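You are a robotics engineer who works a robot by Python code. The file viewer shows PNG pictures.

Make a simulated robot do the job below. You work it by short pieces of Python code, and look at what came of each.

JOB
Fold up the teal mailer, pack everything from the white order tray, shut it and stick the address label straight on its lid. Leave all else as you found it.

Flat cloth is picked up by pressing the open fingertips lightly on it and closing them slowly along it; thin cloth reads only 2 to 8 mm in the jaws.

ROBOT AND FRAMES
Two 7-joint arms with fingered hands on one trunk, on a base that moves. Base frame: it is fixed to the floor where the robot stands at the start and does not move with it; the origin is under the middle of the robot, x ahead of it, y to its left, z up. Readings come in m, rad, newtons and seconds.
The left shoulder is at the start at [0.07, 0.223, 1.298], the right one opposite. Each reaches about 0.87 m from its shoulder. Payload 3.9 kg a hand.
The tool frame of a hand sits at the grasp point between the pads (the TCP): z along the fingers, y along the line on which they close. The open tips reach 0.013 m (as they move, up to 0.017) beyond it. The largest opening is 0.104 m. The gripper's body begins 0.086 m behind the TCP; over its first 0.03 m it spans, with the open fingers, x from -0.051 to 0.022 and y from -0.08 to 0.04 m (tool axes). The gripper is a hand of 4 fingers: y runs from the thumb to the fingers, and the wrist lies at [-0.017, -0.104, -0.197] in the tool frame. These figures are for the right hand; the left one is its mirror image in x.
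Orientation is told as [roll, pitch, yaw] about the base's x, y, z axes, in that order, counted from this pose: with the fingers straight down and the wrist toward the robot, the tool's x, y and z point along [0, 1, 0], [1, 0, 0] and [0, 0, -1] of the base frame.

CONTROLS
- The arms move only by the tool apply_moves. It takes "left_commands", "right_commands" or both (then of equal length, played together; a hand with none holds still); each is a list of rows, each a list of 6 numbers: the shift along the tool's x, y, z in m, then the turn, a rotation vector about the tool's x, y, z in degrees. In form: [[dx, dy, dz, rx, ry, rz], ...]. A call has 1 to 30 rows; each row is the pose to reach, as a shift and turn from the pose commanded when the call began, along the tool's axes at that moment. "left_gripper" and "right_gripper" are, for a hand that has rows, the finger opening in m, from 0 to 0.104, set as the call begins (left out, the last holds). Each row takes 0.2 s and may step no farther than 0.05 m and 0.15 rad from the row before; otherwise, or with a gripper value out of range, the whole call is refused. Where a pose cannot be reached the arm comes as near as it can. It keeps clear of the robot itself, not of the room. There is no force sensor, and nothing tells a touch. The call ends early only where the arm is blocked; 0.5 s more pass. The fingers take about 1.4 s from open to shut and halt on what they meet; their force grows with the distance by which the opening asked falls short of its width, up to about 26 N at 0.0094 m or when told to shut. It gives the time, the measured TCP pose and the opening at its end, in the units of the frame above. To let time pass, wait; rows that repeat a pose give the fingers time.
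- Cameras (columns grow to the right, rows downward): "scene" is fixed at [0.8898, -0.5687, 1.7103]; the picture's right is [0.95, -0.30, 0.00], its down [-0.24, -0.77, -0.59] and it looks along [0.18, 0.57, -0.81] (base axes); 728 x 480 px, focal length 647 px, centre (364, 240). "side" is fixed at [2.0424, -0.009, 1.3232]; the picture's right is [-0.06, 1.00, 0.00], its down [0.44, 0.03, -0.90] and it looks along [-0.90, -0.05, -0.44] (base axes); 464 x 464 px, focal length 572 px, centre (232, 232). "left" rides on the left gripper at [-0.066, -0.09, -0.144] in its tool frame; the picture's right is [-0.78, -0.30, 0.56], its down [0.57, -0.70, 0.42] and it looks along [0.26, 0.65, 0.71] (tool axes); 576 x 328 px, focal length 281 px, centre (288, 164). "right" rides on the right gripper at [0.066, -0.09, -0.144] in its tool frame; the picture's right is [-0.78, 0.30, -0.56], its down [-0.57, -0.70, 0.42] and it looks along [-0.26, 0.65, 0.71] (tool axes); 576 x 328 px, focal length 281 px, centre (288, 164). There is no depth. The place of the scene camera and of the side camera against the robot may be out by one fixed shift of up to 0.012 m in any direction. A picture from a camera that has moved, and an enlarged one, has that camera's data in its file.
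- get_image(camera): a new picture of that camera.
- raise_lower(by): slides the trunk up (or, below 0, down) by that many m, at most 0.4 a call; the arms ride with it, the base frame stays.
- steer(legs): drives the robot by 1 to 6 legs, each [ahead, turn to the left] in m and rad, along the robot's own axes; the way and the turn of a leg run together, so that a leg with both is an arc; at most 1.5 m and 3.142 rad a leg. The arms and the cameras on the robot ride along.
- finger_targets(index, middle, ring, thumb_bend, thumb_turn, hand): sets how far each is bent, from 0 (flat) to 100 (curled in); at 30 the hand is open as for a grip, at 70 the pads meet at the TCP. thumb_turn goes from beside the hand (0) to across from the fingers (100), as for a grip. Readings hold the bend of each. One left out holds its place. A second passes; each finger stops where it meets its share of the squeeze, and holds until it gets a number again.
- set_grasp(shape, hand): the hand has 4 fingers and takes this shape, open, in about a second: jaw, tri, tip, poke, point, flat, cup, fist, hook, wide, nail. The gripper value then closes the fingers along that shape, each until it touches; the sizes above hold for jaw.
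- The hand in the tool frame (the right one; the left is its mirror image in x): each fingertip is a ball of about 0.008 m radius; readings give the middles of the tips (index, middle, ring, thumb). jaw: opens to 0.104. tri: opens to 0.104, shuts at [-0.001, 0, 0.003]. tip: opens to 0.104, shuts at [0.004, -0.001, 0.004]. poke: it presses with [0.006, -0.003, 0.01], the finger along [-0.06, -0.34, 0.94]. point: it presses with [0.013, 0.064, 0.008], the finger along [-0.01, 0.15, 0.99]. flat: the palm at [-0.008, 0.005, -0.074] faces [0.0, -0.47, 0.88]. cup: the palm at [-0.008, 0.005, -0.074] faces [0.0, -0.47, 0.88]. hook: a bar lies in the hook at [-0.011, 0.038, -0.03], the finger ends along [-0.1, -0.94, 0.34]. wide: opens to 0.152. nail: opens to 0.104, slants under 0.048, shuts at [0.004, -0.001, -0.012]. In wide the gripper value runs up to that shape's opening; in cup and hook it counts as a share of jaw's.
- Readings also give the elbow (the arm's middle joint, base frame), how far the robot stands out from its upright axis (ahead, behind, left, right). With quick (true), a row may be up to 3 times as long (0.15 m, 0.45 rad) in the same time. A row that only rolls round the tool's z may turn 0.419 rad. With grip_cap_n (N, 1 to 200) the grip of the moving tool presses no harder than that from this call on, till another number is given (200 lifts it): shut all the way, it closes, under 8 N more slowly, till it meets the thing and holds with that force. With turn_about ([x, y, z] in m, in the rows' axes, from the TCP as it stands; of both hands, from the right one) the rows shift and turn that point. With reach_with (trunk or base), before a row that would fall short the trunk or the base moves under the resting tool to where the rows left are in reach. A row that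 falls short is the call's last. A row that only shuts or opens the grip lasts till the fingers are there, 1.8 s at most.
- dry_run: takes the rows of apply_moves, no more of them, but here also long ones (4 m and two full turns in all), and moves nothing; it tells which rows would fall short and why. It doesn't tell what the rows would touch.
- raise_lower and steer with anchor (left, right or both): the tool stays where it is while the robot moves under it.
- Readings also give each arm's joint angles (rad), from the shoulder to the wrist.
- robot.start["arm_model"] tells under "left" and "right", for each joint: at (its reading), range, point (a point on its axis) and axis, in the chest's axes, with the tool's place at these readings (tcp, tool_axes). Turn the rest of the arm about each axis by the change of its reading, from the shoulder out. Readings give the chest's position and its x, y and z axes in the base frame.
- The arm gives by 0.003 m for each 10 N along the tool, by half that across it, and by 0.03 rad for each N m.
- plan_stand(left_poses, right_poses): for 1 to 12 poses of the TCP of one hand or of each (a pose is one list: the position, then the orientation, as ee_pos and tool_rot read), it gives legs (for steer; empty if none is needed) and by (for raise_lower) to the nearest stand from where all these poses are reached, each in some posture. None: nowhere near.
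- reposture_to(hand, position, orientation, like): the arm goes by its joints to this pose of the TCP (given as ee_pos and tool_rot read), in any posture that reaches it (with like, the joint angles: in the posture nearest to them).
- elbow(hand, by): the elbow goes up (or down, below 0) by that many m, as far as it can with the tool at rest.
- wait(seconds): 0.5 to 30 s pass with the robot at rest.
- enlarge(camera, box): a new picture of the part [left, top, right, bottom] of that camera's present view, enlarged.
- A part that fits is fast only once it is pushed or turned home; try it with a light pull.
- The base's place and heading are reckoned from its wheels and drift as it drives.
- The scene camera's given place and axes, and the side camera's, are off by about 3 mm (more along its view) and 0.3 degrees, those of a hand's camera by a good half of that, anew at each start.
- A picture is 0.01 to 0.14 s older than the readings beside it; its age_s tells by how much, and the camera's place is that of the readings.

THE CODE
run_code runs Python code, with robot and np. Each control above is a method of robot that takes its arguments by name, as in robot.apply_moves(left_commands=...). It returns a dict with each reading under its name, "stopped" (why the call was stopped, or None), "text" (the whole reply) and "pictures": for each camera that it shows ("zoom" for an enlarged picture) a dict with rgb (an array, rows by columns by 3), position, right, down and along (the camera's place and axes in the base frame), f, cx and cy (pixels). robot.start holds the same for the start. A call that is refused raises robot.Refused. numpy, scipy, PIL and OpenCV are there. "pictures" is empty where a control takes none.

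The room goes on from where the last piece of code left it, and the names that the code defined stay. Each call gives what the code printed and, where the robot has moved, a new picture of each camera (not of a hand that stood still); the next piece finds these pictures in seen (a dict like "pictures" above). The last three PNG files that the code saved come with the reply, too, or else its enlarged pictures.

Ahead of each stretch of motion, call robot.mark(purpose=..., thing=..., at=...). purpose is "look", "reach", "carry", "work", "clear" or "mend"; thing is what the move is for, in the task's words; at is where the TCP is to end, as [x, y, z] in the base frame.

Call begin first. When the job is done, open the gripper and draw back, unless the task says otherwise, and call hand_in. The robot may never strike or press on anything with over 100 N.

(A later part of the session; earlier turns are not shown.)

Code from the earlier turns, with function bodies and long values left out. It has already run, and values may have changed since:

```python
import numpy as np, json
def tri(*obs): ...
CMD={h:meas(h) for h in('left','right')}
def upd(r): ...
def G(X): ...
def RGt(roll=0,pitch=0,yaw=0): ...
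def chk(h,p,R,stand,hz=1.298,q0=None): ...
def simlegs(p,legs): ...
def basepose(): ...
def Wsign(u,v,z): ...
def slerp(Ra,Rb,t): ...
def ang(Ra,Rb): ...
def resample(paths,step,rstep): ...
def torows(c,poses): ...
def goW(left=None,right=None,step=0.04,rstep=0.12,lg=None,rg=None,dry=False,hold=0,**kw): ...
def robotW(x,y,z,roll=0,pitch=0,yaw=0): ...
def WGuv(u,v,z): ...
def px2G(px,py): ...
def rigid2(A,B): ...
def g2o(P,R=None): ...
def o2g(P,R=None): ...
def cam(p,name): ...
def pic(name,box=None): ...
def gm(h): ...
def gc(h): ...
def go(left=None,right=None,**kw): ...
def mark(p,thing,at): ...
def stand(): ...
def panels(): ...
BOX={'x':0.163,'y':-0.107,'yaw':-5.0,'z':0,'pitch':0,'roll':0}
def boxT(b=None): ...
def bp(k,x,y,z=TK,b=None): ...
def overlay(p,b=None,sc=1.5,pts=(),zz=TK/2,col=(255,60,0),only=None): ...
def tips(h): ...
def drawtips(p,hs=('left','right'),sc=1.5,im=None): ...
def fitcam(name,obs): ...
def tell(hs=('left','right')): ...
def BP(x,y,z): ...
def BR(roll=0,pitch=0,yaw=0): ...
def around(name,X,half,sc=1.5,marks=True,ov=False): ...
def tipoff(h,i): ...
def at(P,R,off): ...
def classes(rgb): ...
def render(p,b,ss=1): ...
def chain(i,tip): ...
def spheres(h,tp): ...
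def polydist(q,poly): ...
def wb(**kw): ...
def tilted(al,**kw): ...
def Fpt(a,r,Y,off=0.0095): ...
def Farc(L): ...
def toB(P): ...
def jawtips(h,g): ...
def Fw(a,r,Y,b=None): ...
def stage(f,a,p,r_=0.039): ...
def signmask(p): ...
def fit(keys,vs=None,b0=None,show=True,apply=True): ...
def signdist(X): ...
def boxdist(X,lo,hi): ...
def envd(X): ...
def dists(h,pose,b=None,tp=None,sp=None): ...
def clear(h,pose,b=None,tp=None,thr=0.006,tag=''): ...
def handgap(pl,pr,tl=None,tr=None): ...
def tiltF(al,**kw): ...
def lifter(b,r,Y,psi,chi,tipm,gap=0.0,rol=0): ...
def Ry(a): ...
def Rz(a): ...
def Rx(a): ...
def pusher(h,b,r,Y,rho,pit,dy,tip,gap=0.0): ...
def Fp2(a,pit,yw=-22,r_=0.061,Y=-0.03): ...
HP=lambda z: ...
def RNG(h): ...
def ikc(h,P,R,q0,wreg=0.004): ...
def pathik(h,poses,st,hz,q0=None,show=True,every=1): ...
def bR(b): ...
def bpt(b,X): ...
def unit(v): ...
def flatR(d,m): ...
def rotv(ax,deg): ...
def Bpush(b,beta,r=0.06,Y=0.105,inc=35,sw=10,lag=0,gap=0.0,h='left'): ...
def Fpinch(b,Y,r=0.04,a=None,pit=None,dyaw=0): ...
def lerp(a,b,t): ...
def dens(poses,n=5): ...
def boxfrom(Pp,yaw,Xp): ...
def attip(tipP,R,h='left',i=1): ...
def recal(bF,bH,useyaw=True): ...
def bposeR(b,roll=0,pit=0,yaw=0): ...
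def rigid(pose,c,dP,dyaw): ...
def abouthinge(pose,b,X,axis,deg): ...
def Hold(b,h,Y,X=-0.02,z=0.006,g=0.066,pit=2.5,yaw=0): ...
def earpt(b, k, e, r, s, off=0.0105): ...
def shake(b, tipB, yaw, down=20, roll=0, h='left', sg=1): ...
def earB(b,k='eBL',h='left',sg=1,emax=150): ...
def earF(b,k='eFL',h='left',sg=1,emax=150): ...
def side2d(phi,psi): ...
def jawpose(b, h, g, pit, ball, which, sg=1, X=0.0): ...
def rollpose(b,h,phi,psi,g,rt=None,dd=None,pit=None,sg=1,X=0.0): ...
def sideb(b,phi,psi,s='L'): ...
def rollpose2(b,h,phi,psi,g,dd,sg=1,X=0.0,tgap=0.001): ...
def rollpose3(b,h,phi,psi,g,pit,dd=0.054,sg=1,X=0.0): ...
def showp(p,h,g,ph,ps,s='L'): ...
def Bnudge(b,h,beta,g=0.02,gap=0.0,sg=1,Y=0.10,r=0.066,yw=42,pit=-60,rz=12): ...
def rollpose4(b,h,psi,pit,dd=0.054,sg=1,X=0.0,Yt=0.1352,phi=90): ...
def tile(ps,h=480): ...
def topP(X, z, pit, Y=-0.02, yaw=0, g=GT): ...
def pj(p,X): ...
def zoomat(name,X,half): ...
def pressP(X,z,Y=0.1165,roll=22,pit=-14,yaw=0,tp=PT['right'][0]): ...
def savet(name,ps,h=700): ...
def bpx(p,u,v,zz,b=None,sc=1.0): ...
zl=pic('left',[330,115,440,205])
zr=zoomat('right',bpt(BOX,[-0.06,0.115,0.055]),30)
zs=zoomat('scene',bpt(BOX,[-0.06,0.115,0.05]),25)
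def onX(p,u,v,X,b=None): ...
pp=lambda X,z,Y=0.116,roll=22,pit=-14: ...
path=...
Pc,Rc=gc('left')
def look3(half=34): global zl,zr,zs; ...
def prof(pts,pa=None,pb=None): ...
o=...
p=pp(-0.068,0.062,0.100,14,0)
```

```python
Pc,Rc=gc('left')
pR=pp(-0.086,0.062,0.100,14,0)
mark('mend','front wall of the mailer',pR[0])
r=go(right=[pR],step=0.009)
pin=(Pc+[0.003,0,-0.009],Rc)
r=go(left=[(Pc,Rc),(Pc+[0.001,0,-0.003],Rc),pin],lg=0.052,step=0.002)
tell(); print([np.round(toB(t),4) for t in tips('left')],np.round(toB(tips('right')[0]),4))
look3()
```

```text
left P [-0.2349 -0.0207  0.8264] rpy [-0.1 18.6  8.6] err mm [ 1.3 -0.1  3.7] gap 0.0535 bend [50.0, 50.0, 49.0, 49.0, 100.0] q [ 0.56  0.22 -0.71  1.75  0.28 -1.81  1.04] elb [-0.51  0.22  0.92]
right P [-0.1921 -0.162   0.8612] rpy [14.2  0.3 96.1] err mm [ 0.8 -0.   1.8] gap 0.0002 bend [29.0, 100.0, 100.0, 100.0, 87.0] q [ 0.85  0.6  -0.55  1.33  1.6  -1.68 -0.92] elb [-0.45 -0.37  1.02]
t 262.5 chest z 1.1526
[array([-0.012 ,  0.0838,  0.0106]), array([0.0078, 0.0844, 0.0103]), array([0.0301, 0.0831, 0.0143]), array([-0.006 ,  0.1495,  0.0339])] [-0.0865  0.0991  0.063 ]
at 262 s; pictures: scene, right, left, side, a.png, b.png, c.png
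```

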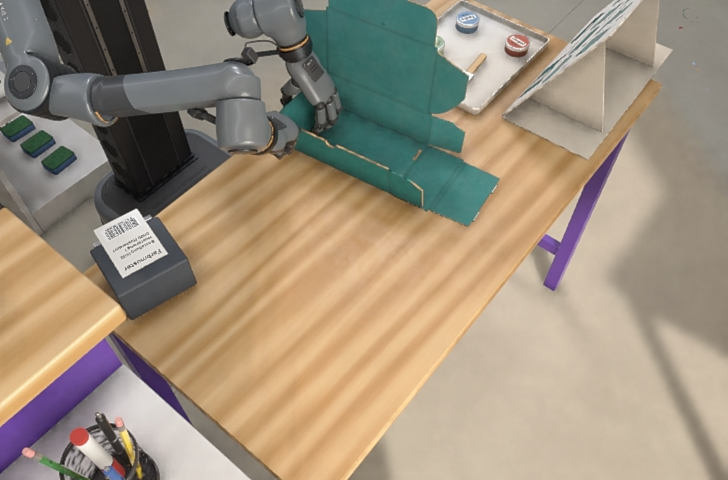

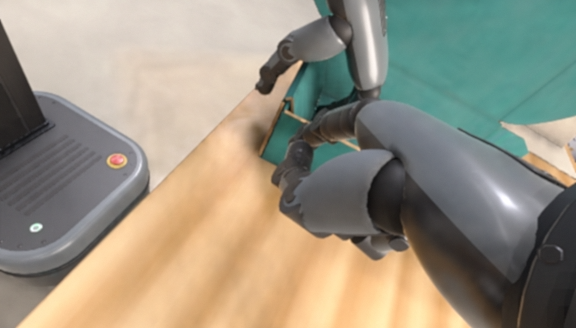

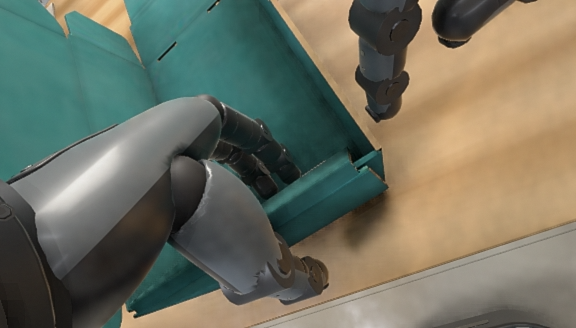

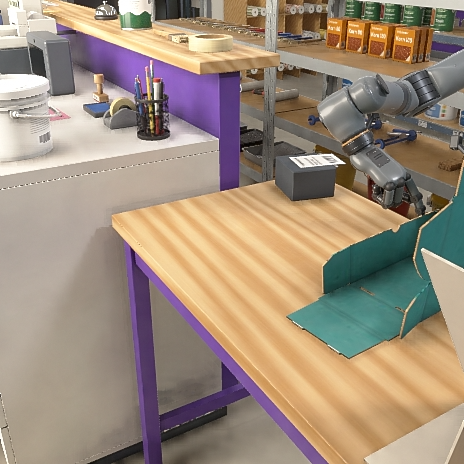

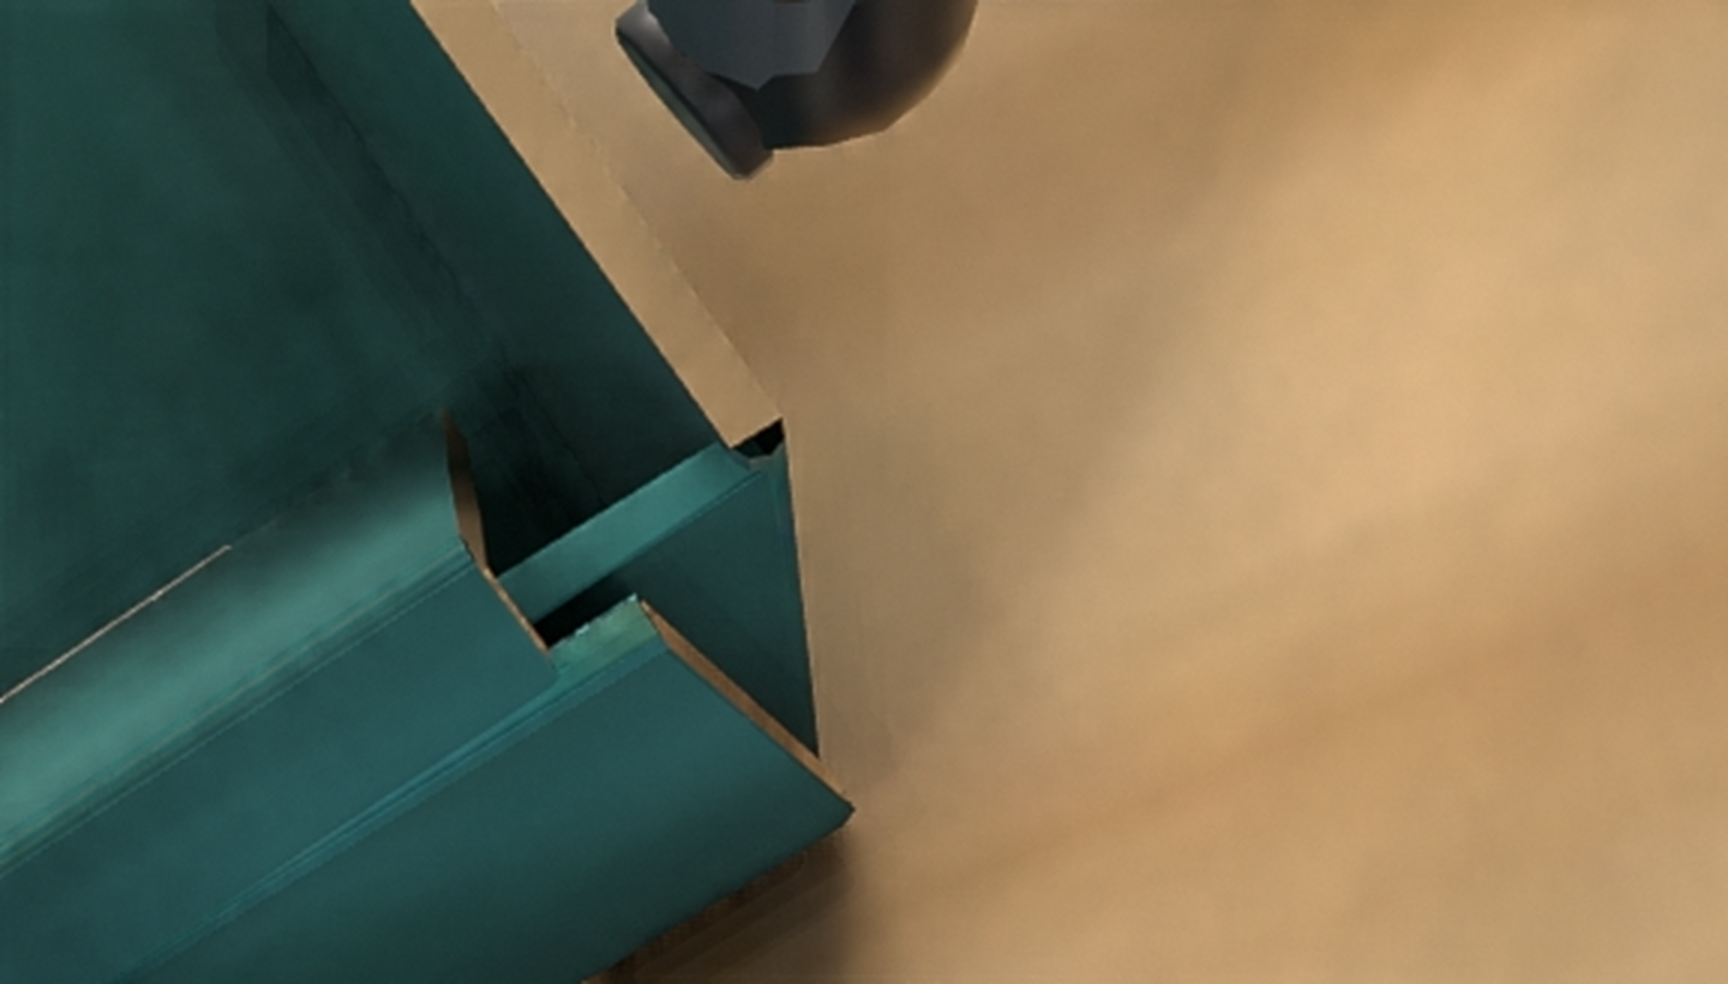

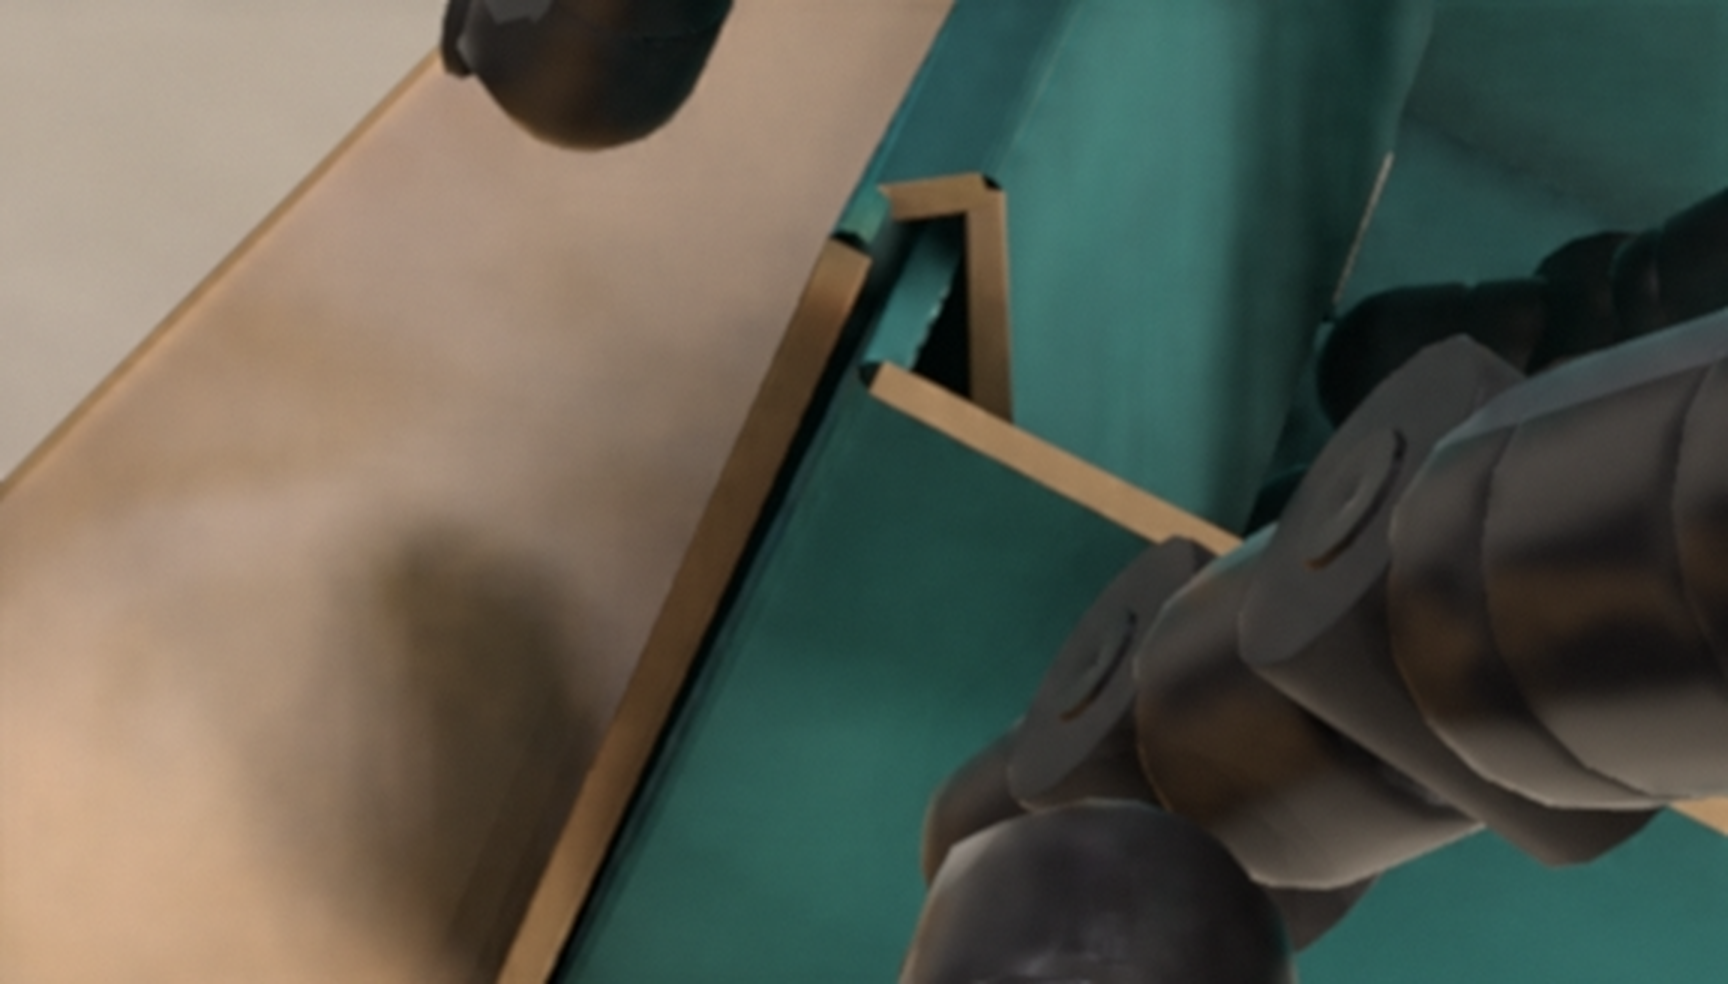

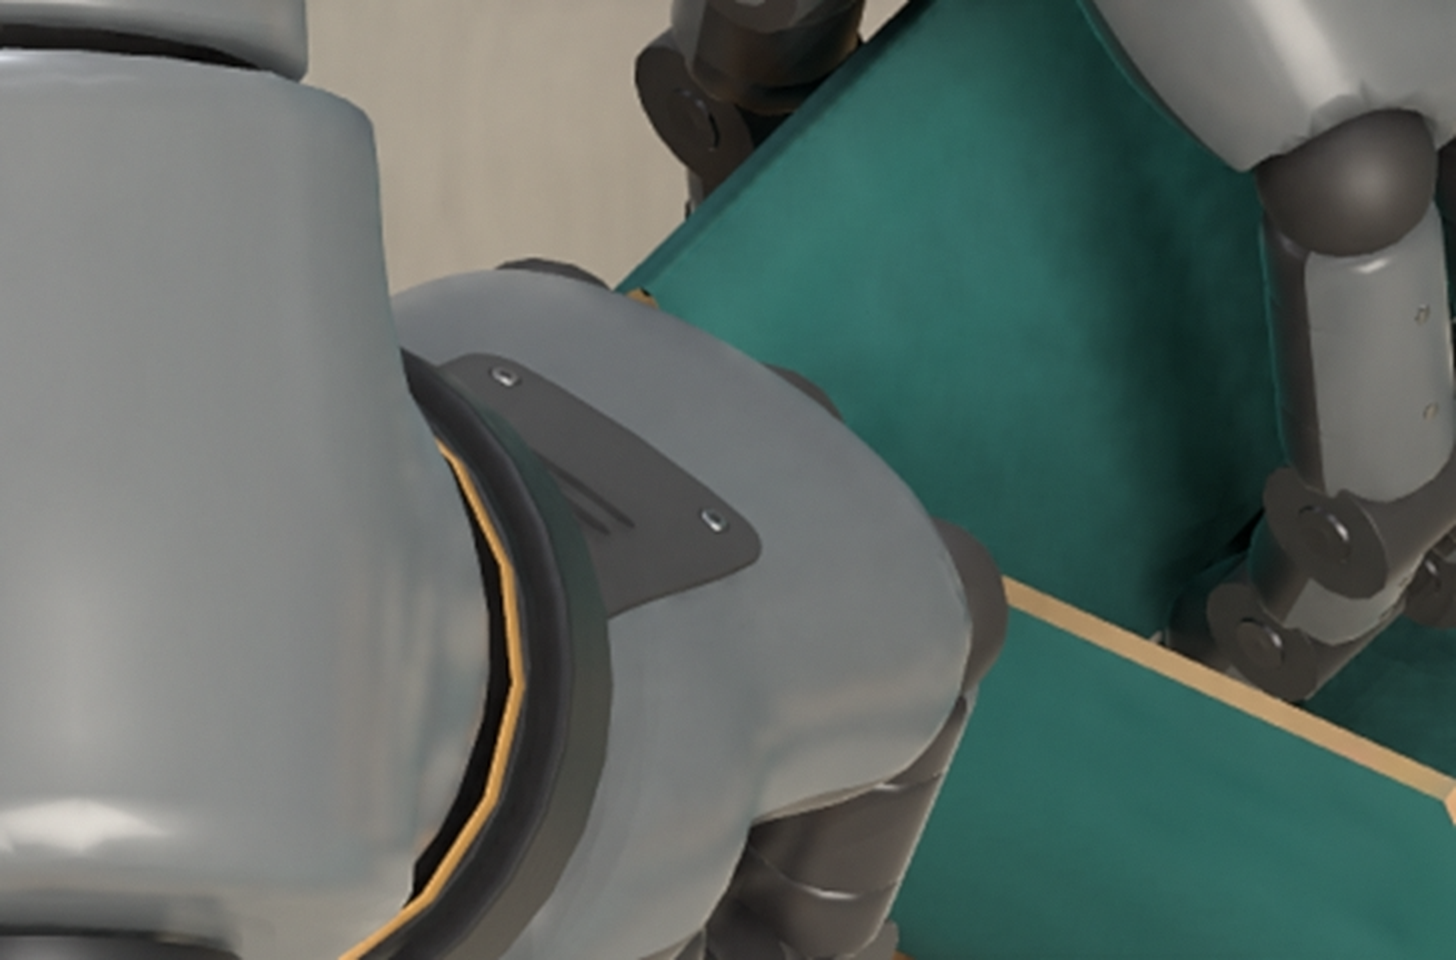

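```python
o=prof(dict(Fout=((781,418),(870,393)),Fin=((731,448),(884,364)),Oout=((668,645),(833,238)),Oin=((638,598),(870,259)),Sout=((555,672),(878,186)),Sin=((478,562),(980,174)),Itop=((460,538),(1004,194))))
Xf=o['Oout'][0]-0.008   # ball centre when F is upright
print(Xf)
p=pp(Xf+0.005,0.062,0.100,14,0)
mark('mend','front wall of the mailer',p[0])
r=go(right=[p],step=0.004)
tell(); print([np.round(toB(t),4) for t in tips('left')],np.round(toB(tips('right')[0]),4))
look3()
```

```text
Fout [-0.0735  0.1185  0.0732] 0.0013
Fin [-0.0712  0.1185  0.0734] 0.0013
Oout [-0.0647  0.1242  0.074 ] 0.0014
Oin [-0.0647  0.1219  0.0739] 0.0014
Sout [-0.0604  0.1232  0.0751] 0.0012
Sin [-0.0605  0.1185  0.079 ] 0.0013
Itop [-0.0603  0.117   0.0784] 0.0014
spine tilt 39.87777412320681 Itop-Oout z 0.004381577757543331
F 83.15765453099948
-0.07272229555840484
left P [-0.2347 -0.0208  0.8267] rpy [-0.1 18.4  8.7] err mm [ 1.5 -0.2  4. ] gap 0.0518 bend [50.0, 50.0, 50.0, 50.0, 100.0] q [ 0.56  0.23 -0.71  1.76  0.28 -1.81  1.04] elb [-0.51  0.22  0.92]
right P [-0.1945 -0.1441  0.8604] rpy [14.2  0.3 96.1] err mm [ 0.4 -0.3  1. ] gap 0.096 bend [31.0, 100.0, 100.0, 100.0, 87.0] q [ 0.85  0.58 -0.56  1.34  1.59 -1.66 -0.9 ] elb [-0.45 -0.37  1.02]
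t 264.0 chest z 1.1536
[array([-0.014 ,  0.0842,  0.0119]), array([0.0077, 0.0843, 0.0107]), array([0.029 , 0.0844, 0.0134]), array([-0.0063,  0.1483,  0.0342])] [-0.0705  0.1003  0.0609]
at 264 s; pictures: scene, right, side, a.png, b.png, c.png
```

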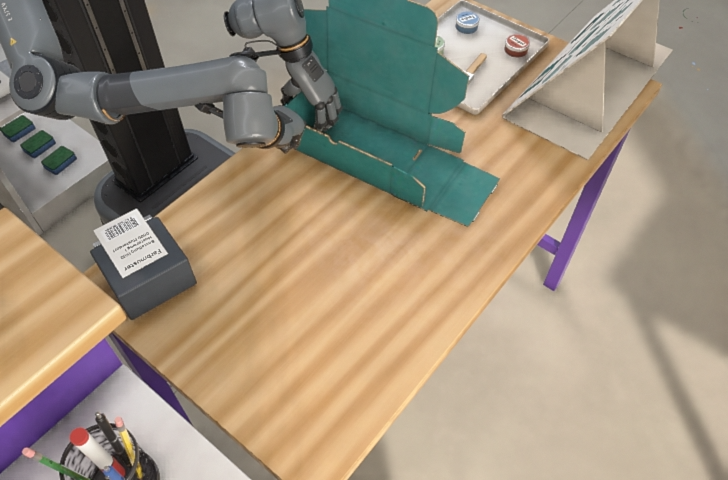

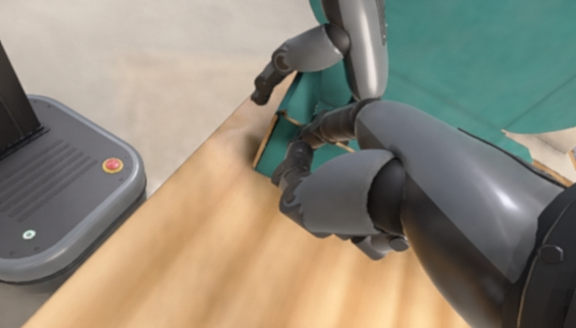

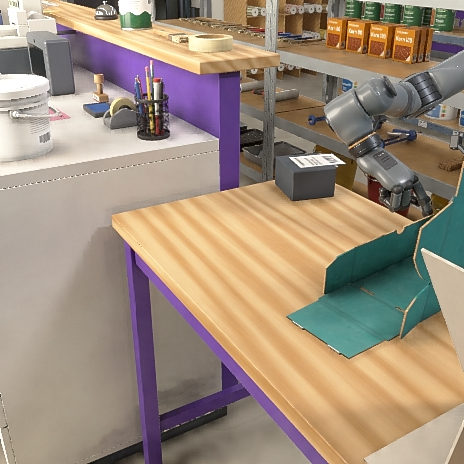

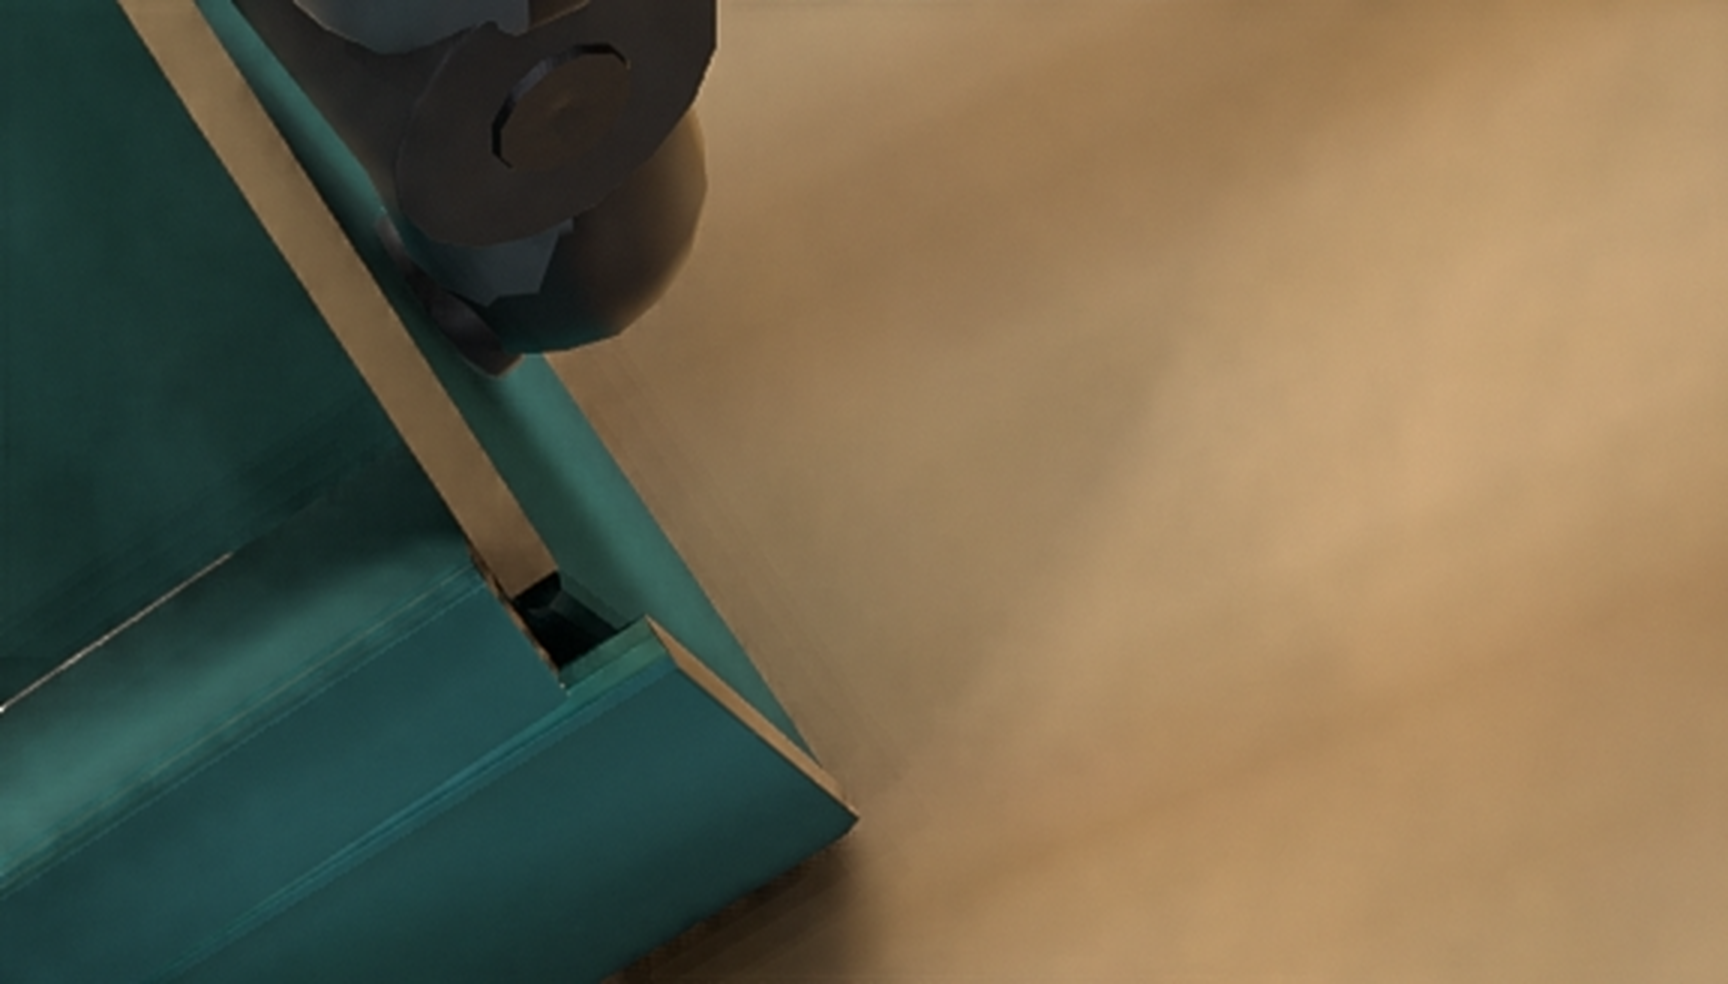

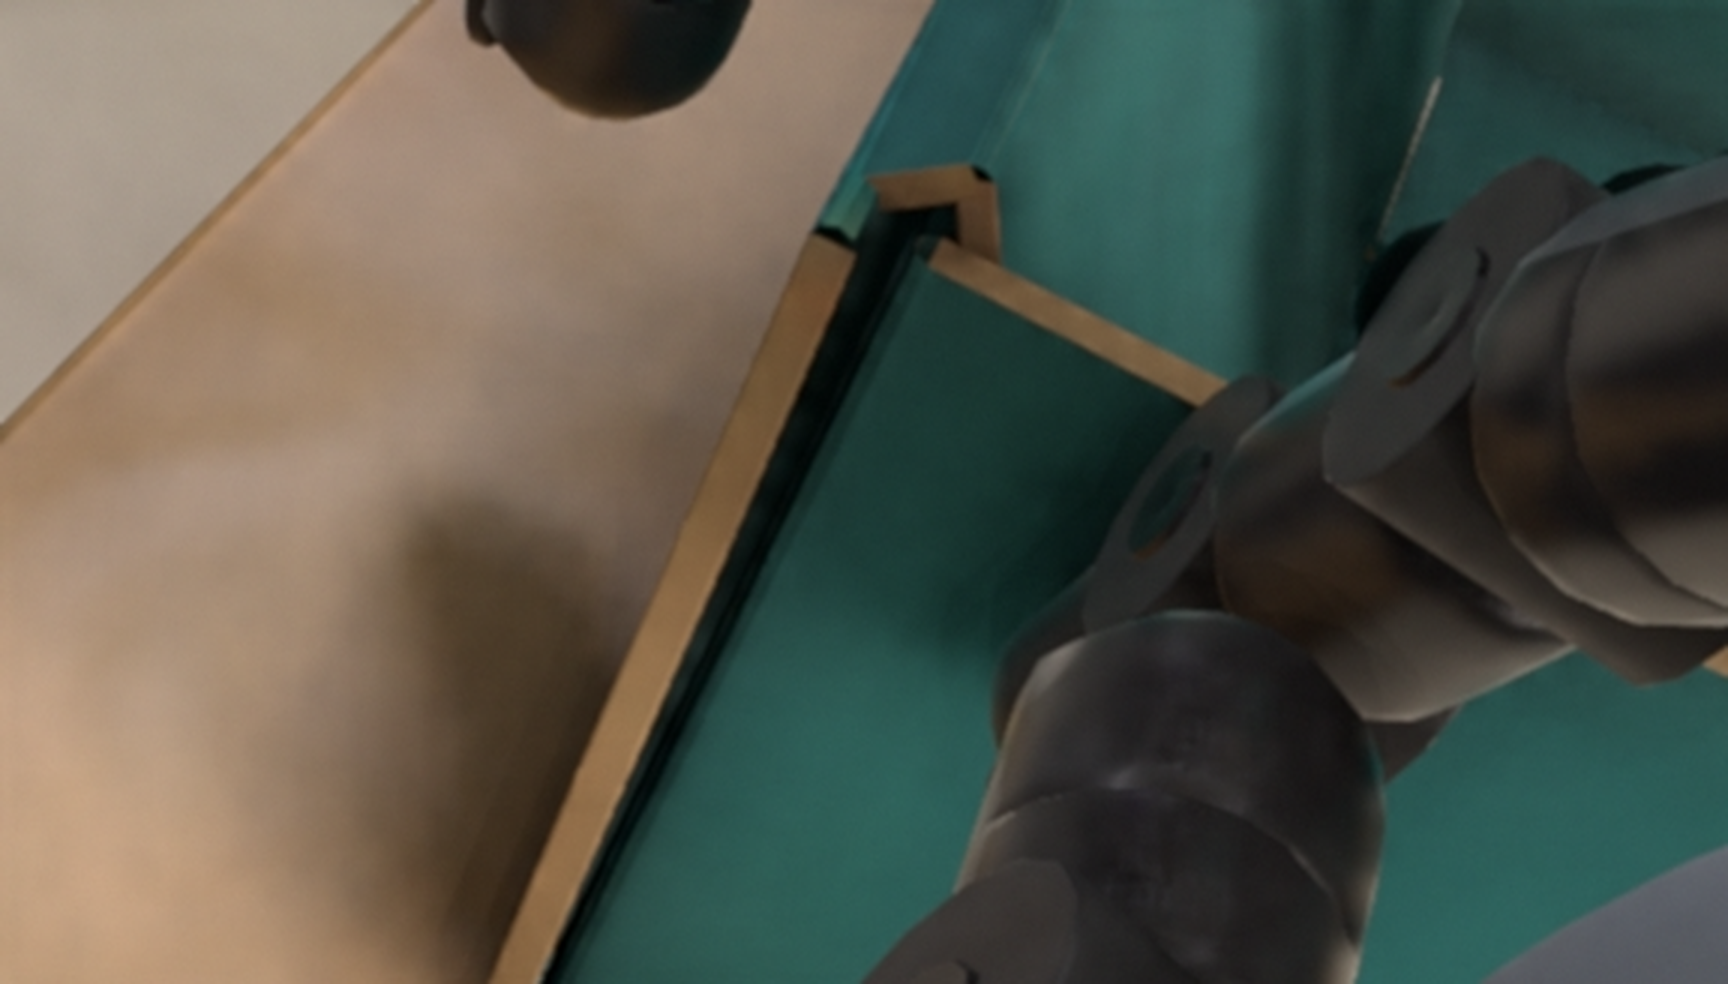

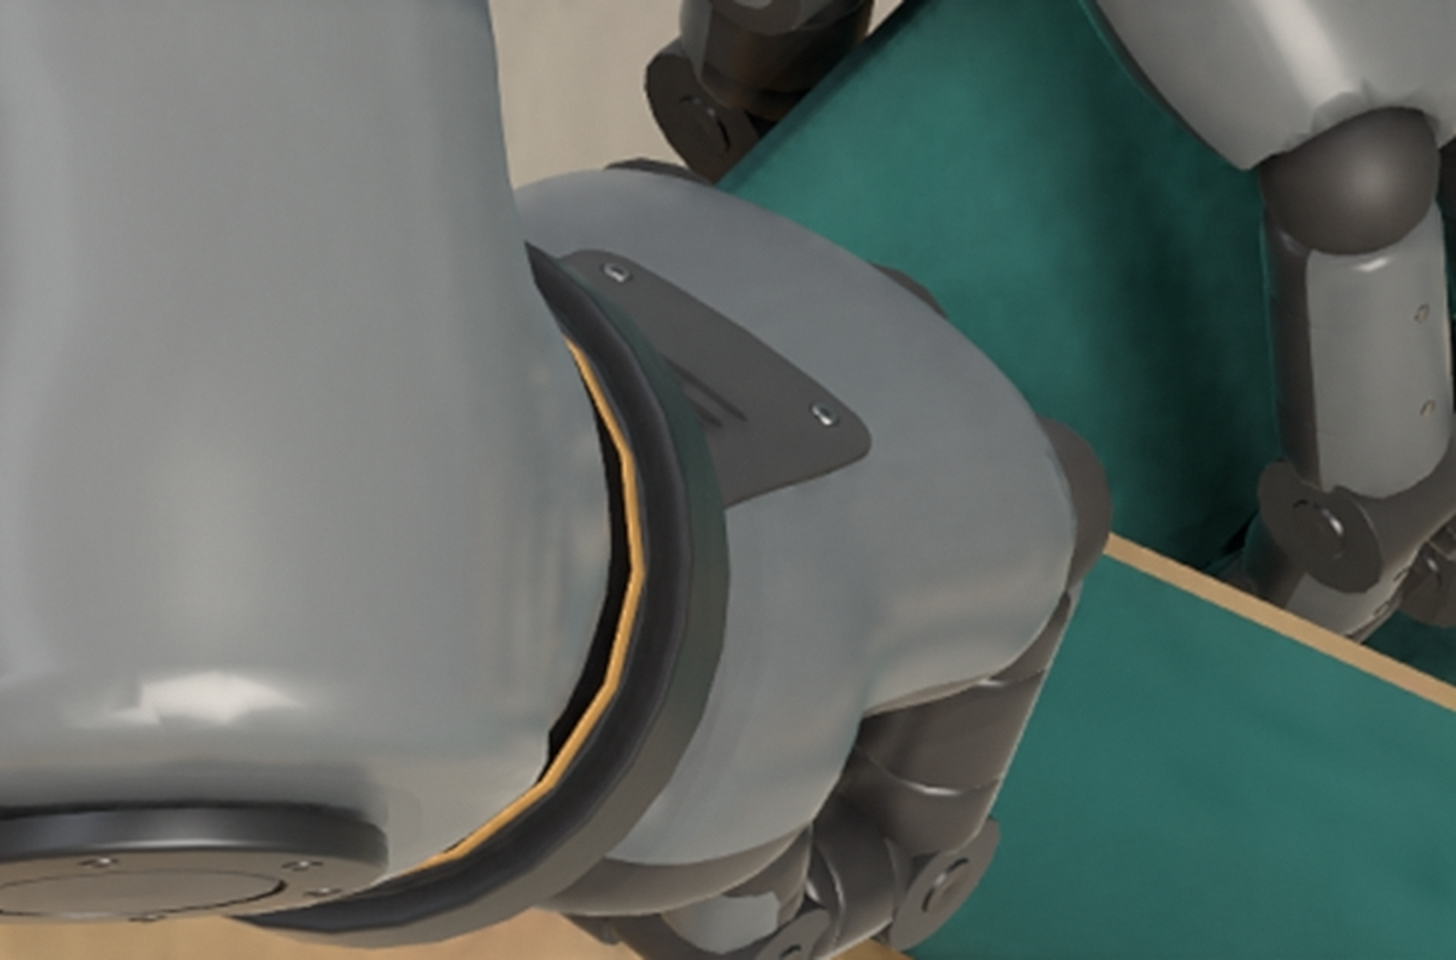

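```python
Pc,Rc=gc('left')
mark('work','left inner wall of the mailer',Pc+[0,0,0.004])
pR=pp(Xf+0.004,0.062,0.100,14,0)
rows=[(Pc,Rc),(Pc+[-0.001,0,0.002],Rc),(Pc+[-0.002,0,0.004],Rc)]
a=dict(left_commands=torows(CMD['left'],[g2o(*w) for w in rows+[rows[-1]]*4]),left_gripper=0.0,grip_cap_n=200)
r=upd(robot.apply_moves(**a)); CMD['left']=g2o(*rows[-1]); print(r['stopped'])
tell(); print([np.round(toB(t),4) for t in tips('left')],np.round(toB(tips('right')[0]),4))
look3()
```

```text
None
left P [-0.2369 -0.0192  0.8271] rpy [ 0.2 18.7  8.8] err mm [1.2 1.3 0.4] gap 0.0169 bend [65.0, 64.0, 63.0, 65.0, 100.0] q [ 0.56  0.22 -0.71  1.76  0.28 -1.82  1.04] elb [-0.51  0.21  0.92]
right P [-0.1933 -0.143   0.8587] rpy [14.2  0.3 96.1] err mm [ 1.6  0.8 -0.7] gap 0.0 bend [29.0, 100.0, 100.0, 100.0, 87.0] q [ 0.85  0.58 -0.56  1.34  1.59 -1.66 -0.9 ] elb [-0.45 -0.37  1.02]
t 266.3 chest z 1.152
[array([-0.0103,  0.1018,  0.0181]), array([0.0087, 0.102 , 0.0184]), array([0.029 , 0.1012, 0.0202]), array([-0.0027,  0.1224,  0.0282])] [-0.0677  0.0991  0.0606]
at 266 s; pictures: scene, right, left, side, a.png, b.png, c.png
```

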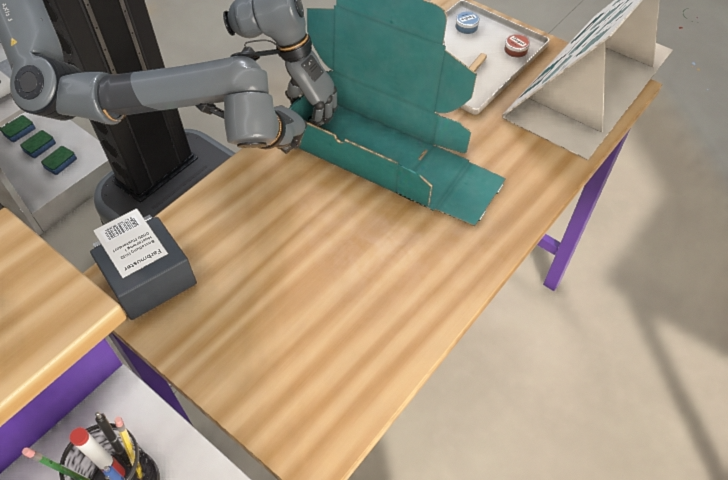

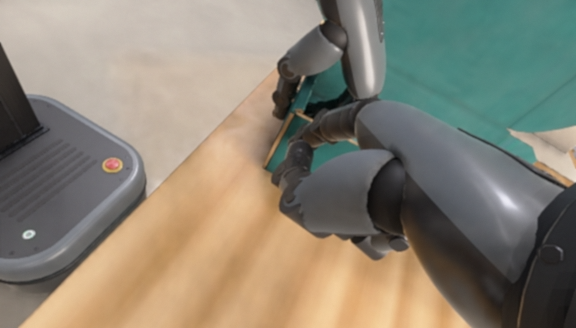

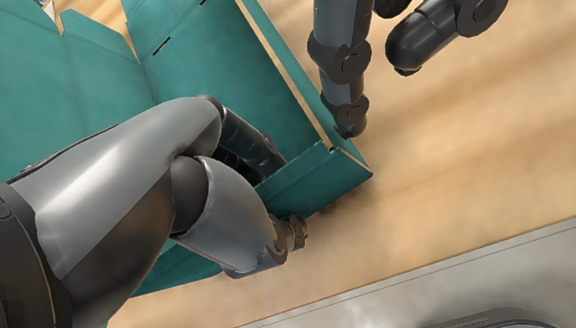

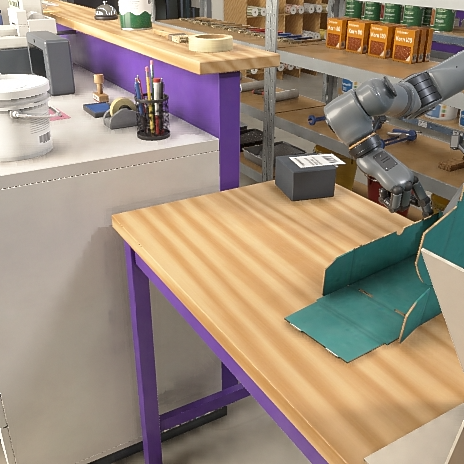

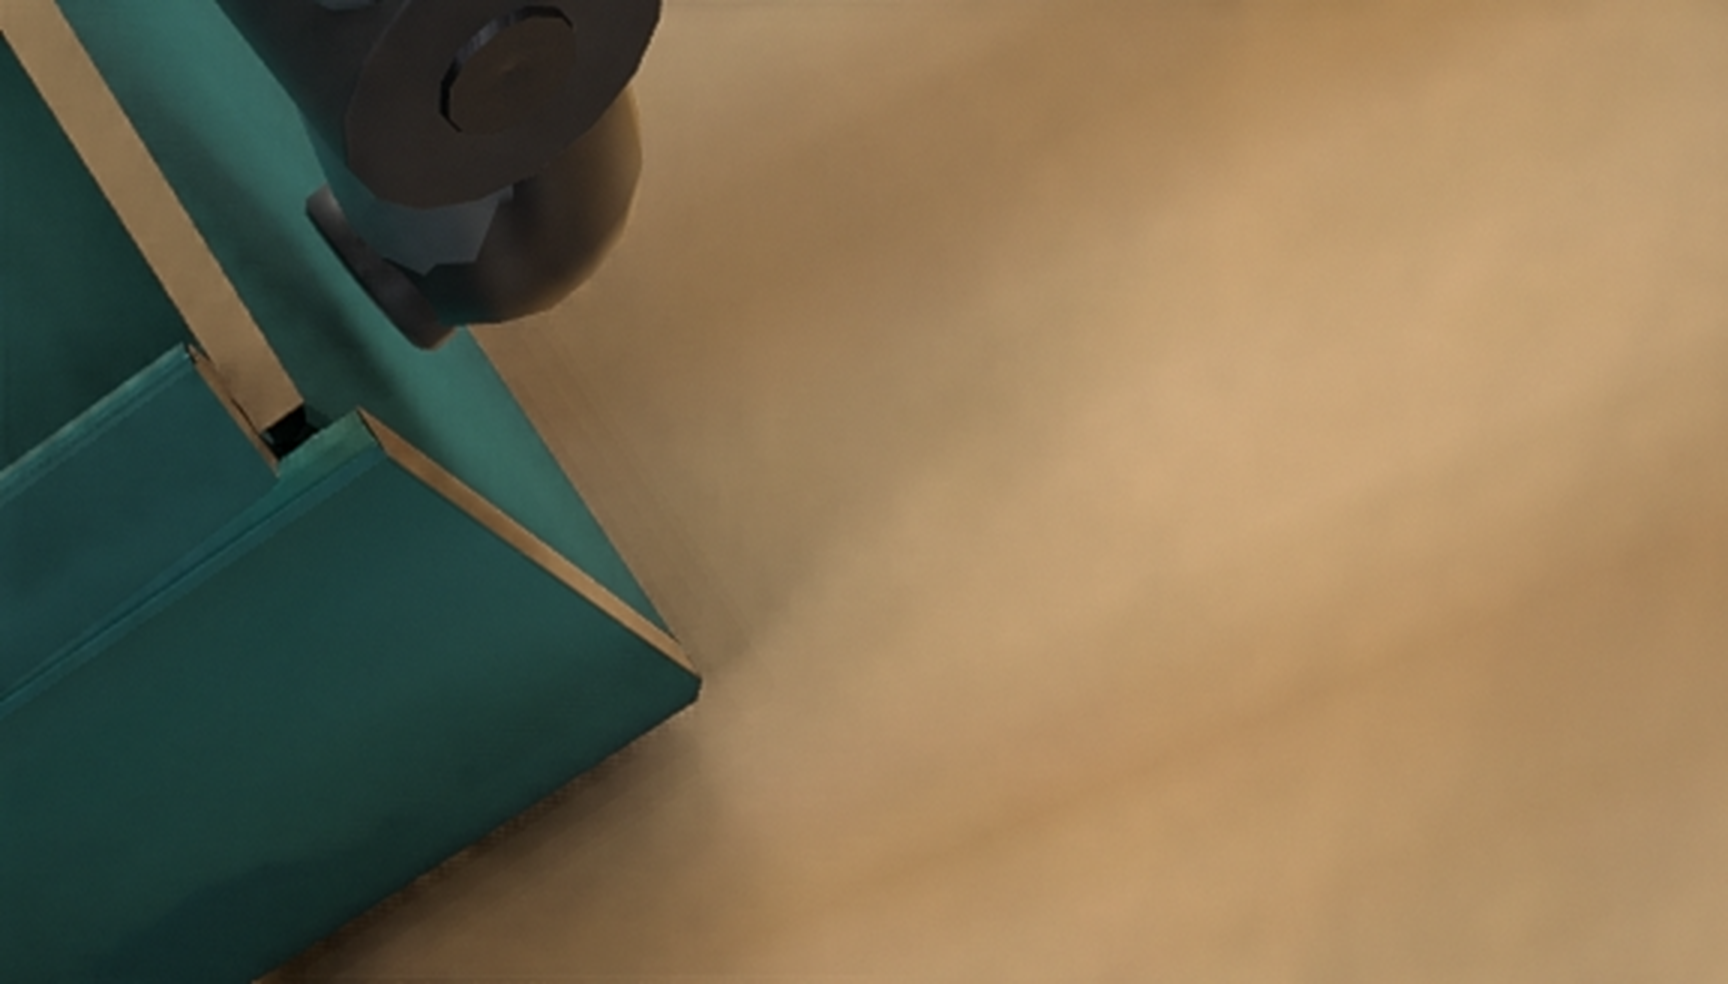

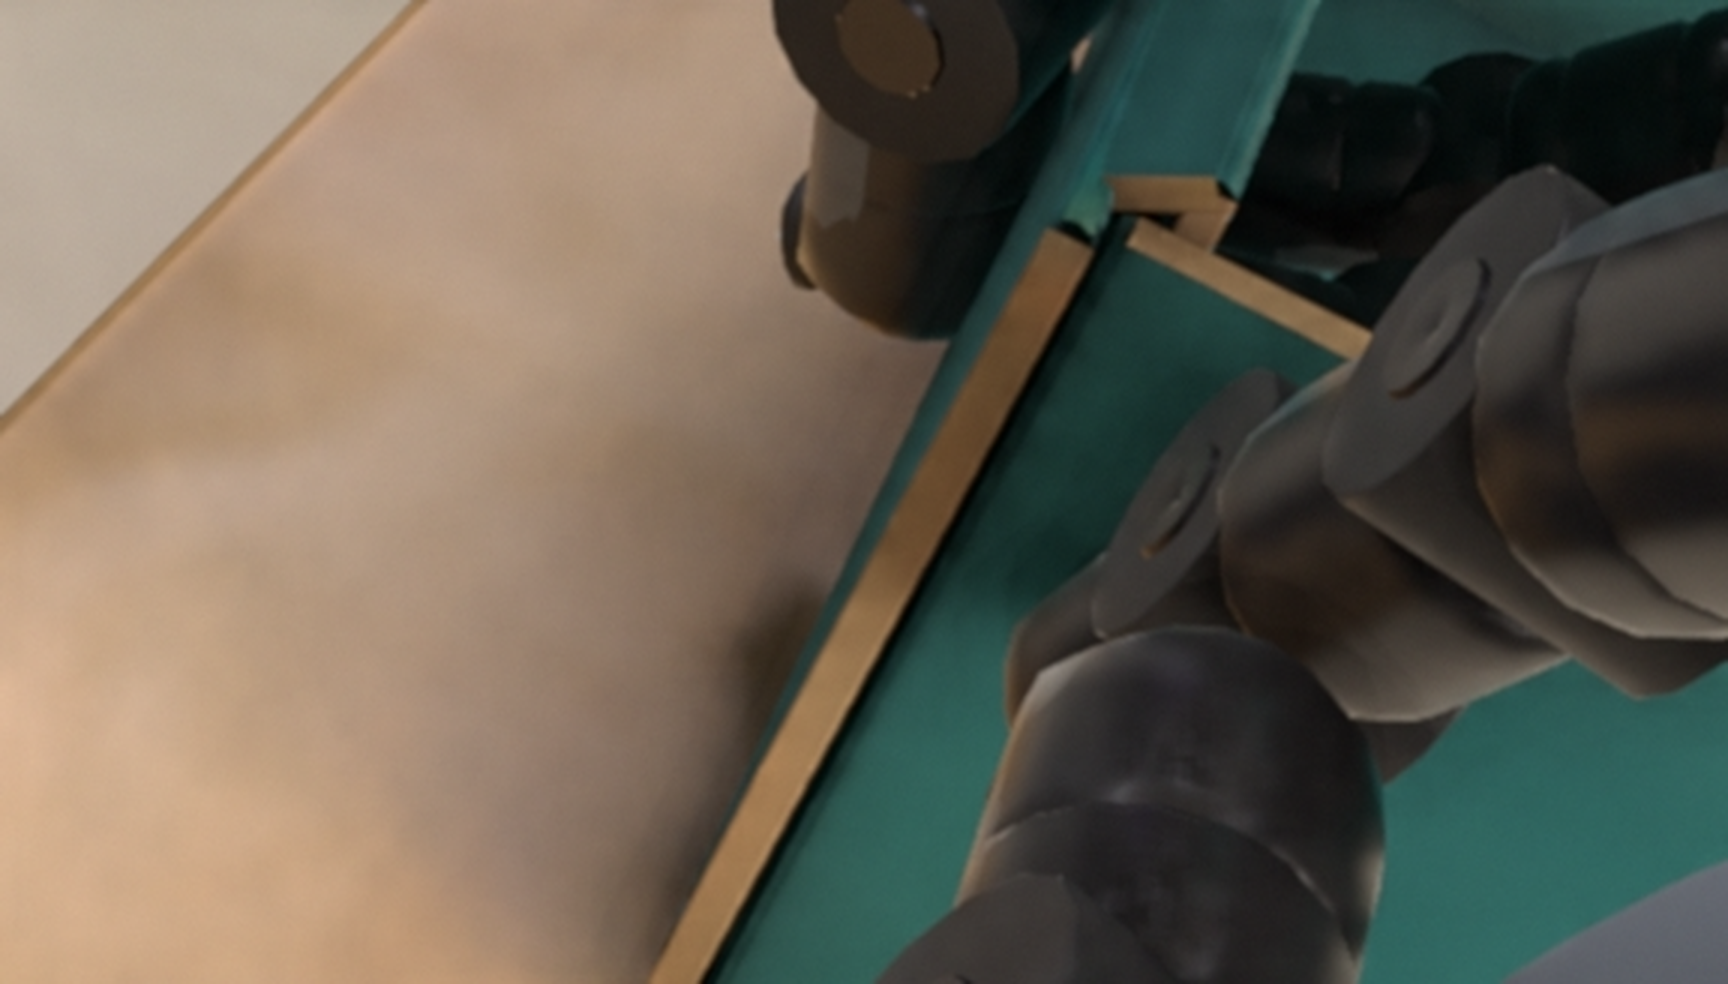

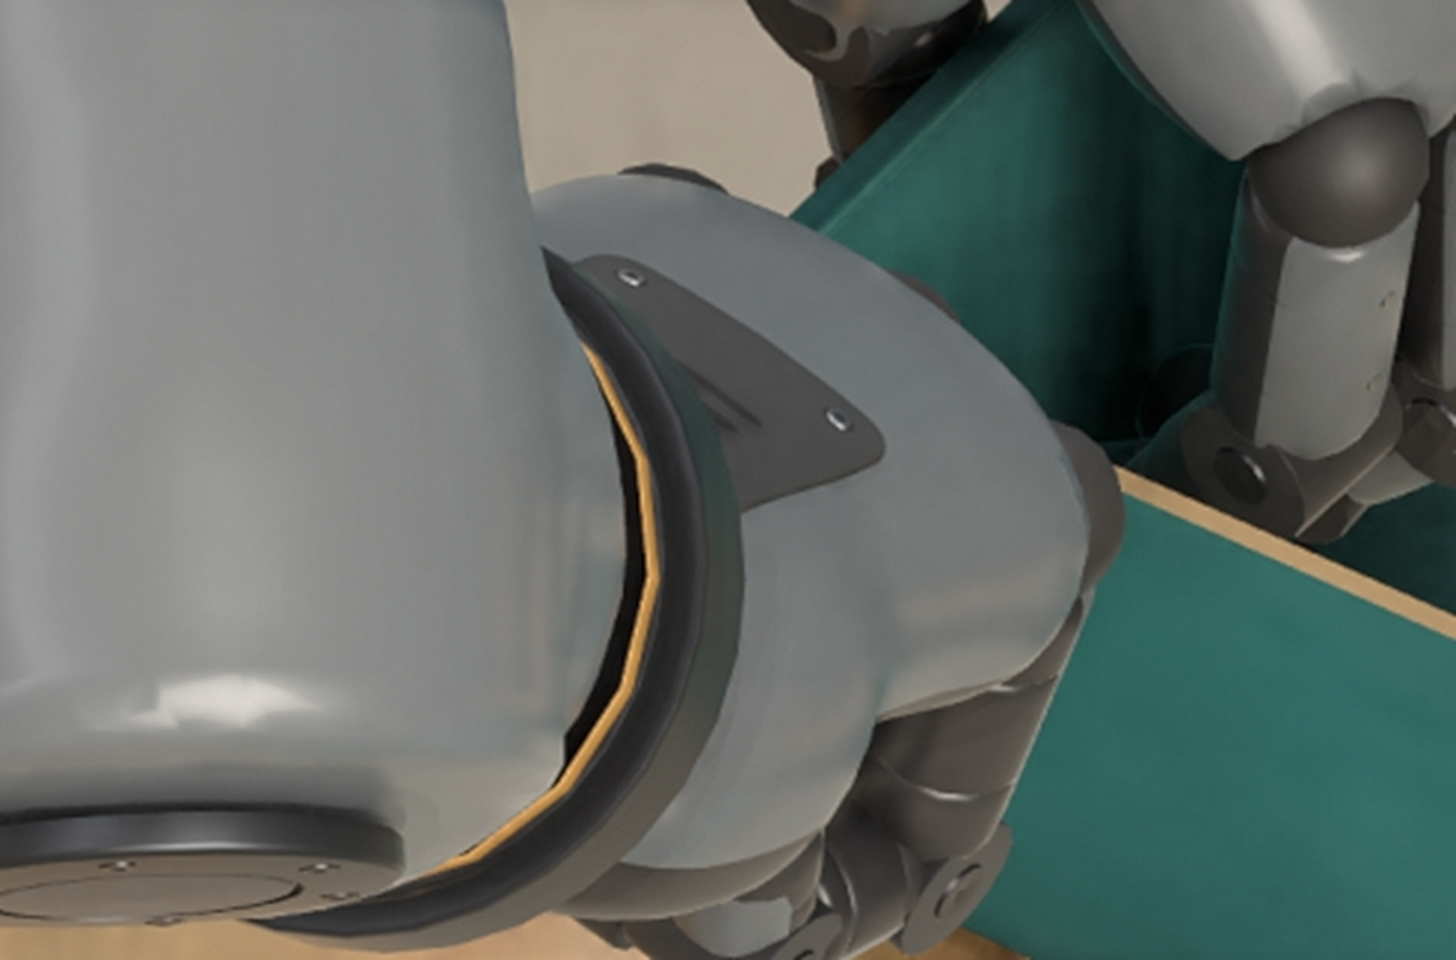

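```python
o=prof(dict(Fout=((303,402),(1125,245)),Oout=((388,456),(1052,227)),Oin=((360,408),(1092,248)),Sout=((278,476),(1105,178)),Sin=((200,360),(1216,177)),Itop=((183,343),(1236,203))))
s1=zoomat('scene',bpt(BOX,[0.015,-0.17,0.04]),48); s2=zoomat('side',bpt(BOX,[0.015,-0.17,0.04]),75)
savet('a.png',[s1],960); savet('b.png',[s2],928)
savet('c.png',[pic('left',[90,220,260,320])],984)
```

```text
Fout [-0.0561  0.109   0.0763] 0.0001
Oout [-0.058   0.113   0.0766] 0.0003
Oin [-0.058   0.1106  0.0767] 0.0002
Sout [-0.0537  0.1116  0.0776] 0.0002
Sin [-0.0539  0.1065  0.0812] 0.0002
Itop [-0.0534  0.1049  0.0799] 0.0001
spine tilt 35.70751288110549 Itop-Oout z 0.0033872491762554358
F 91.46599454321336
at 266 s; pictures: a.png, b.png, c.png
```

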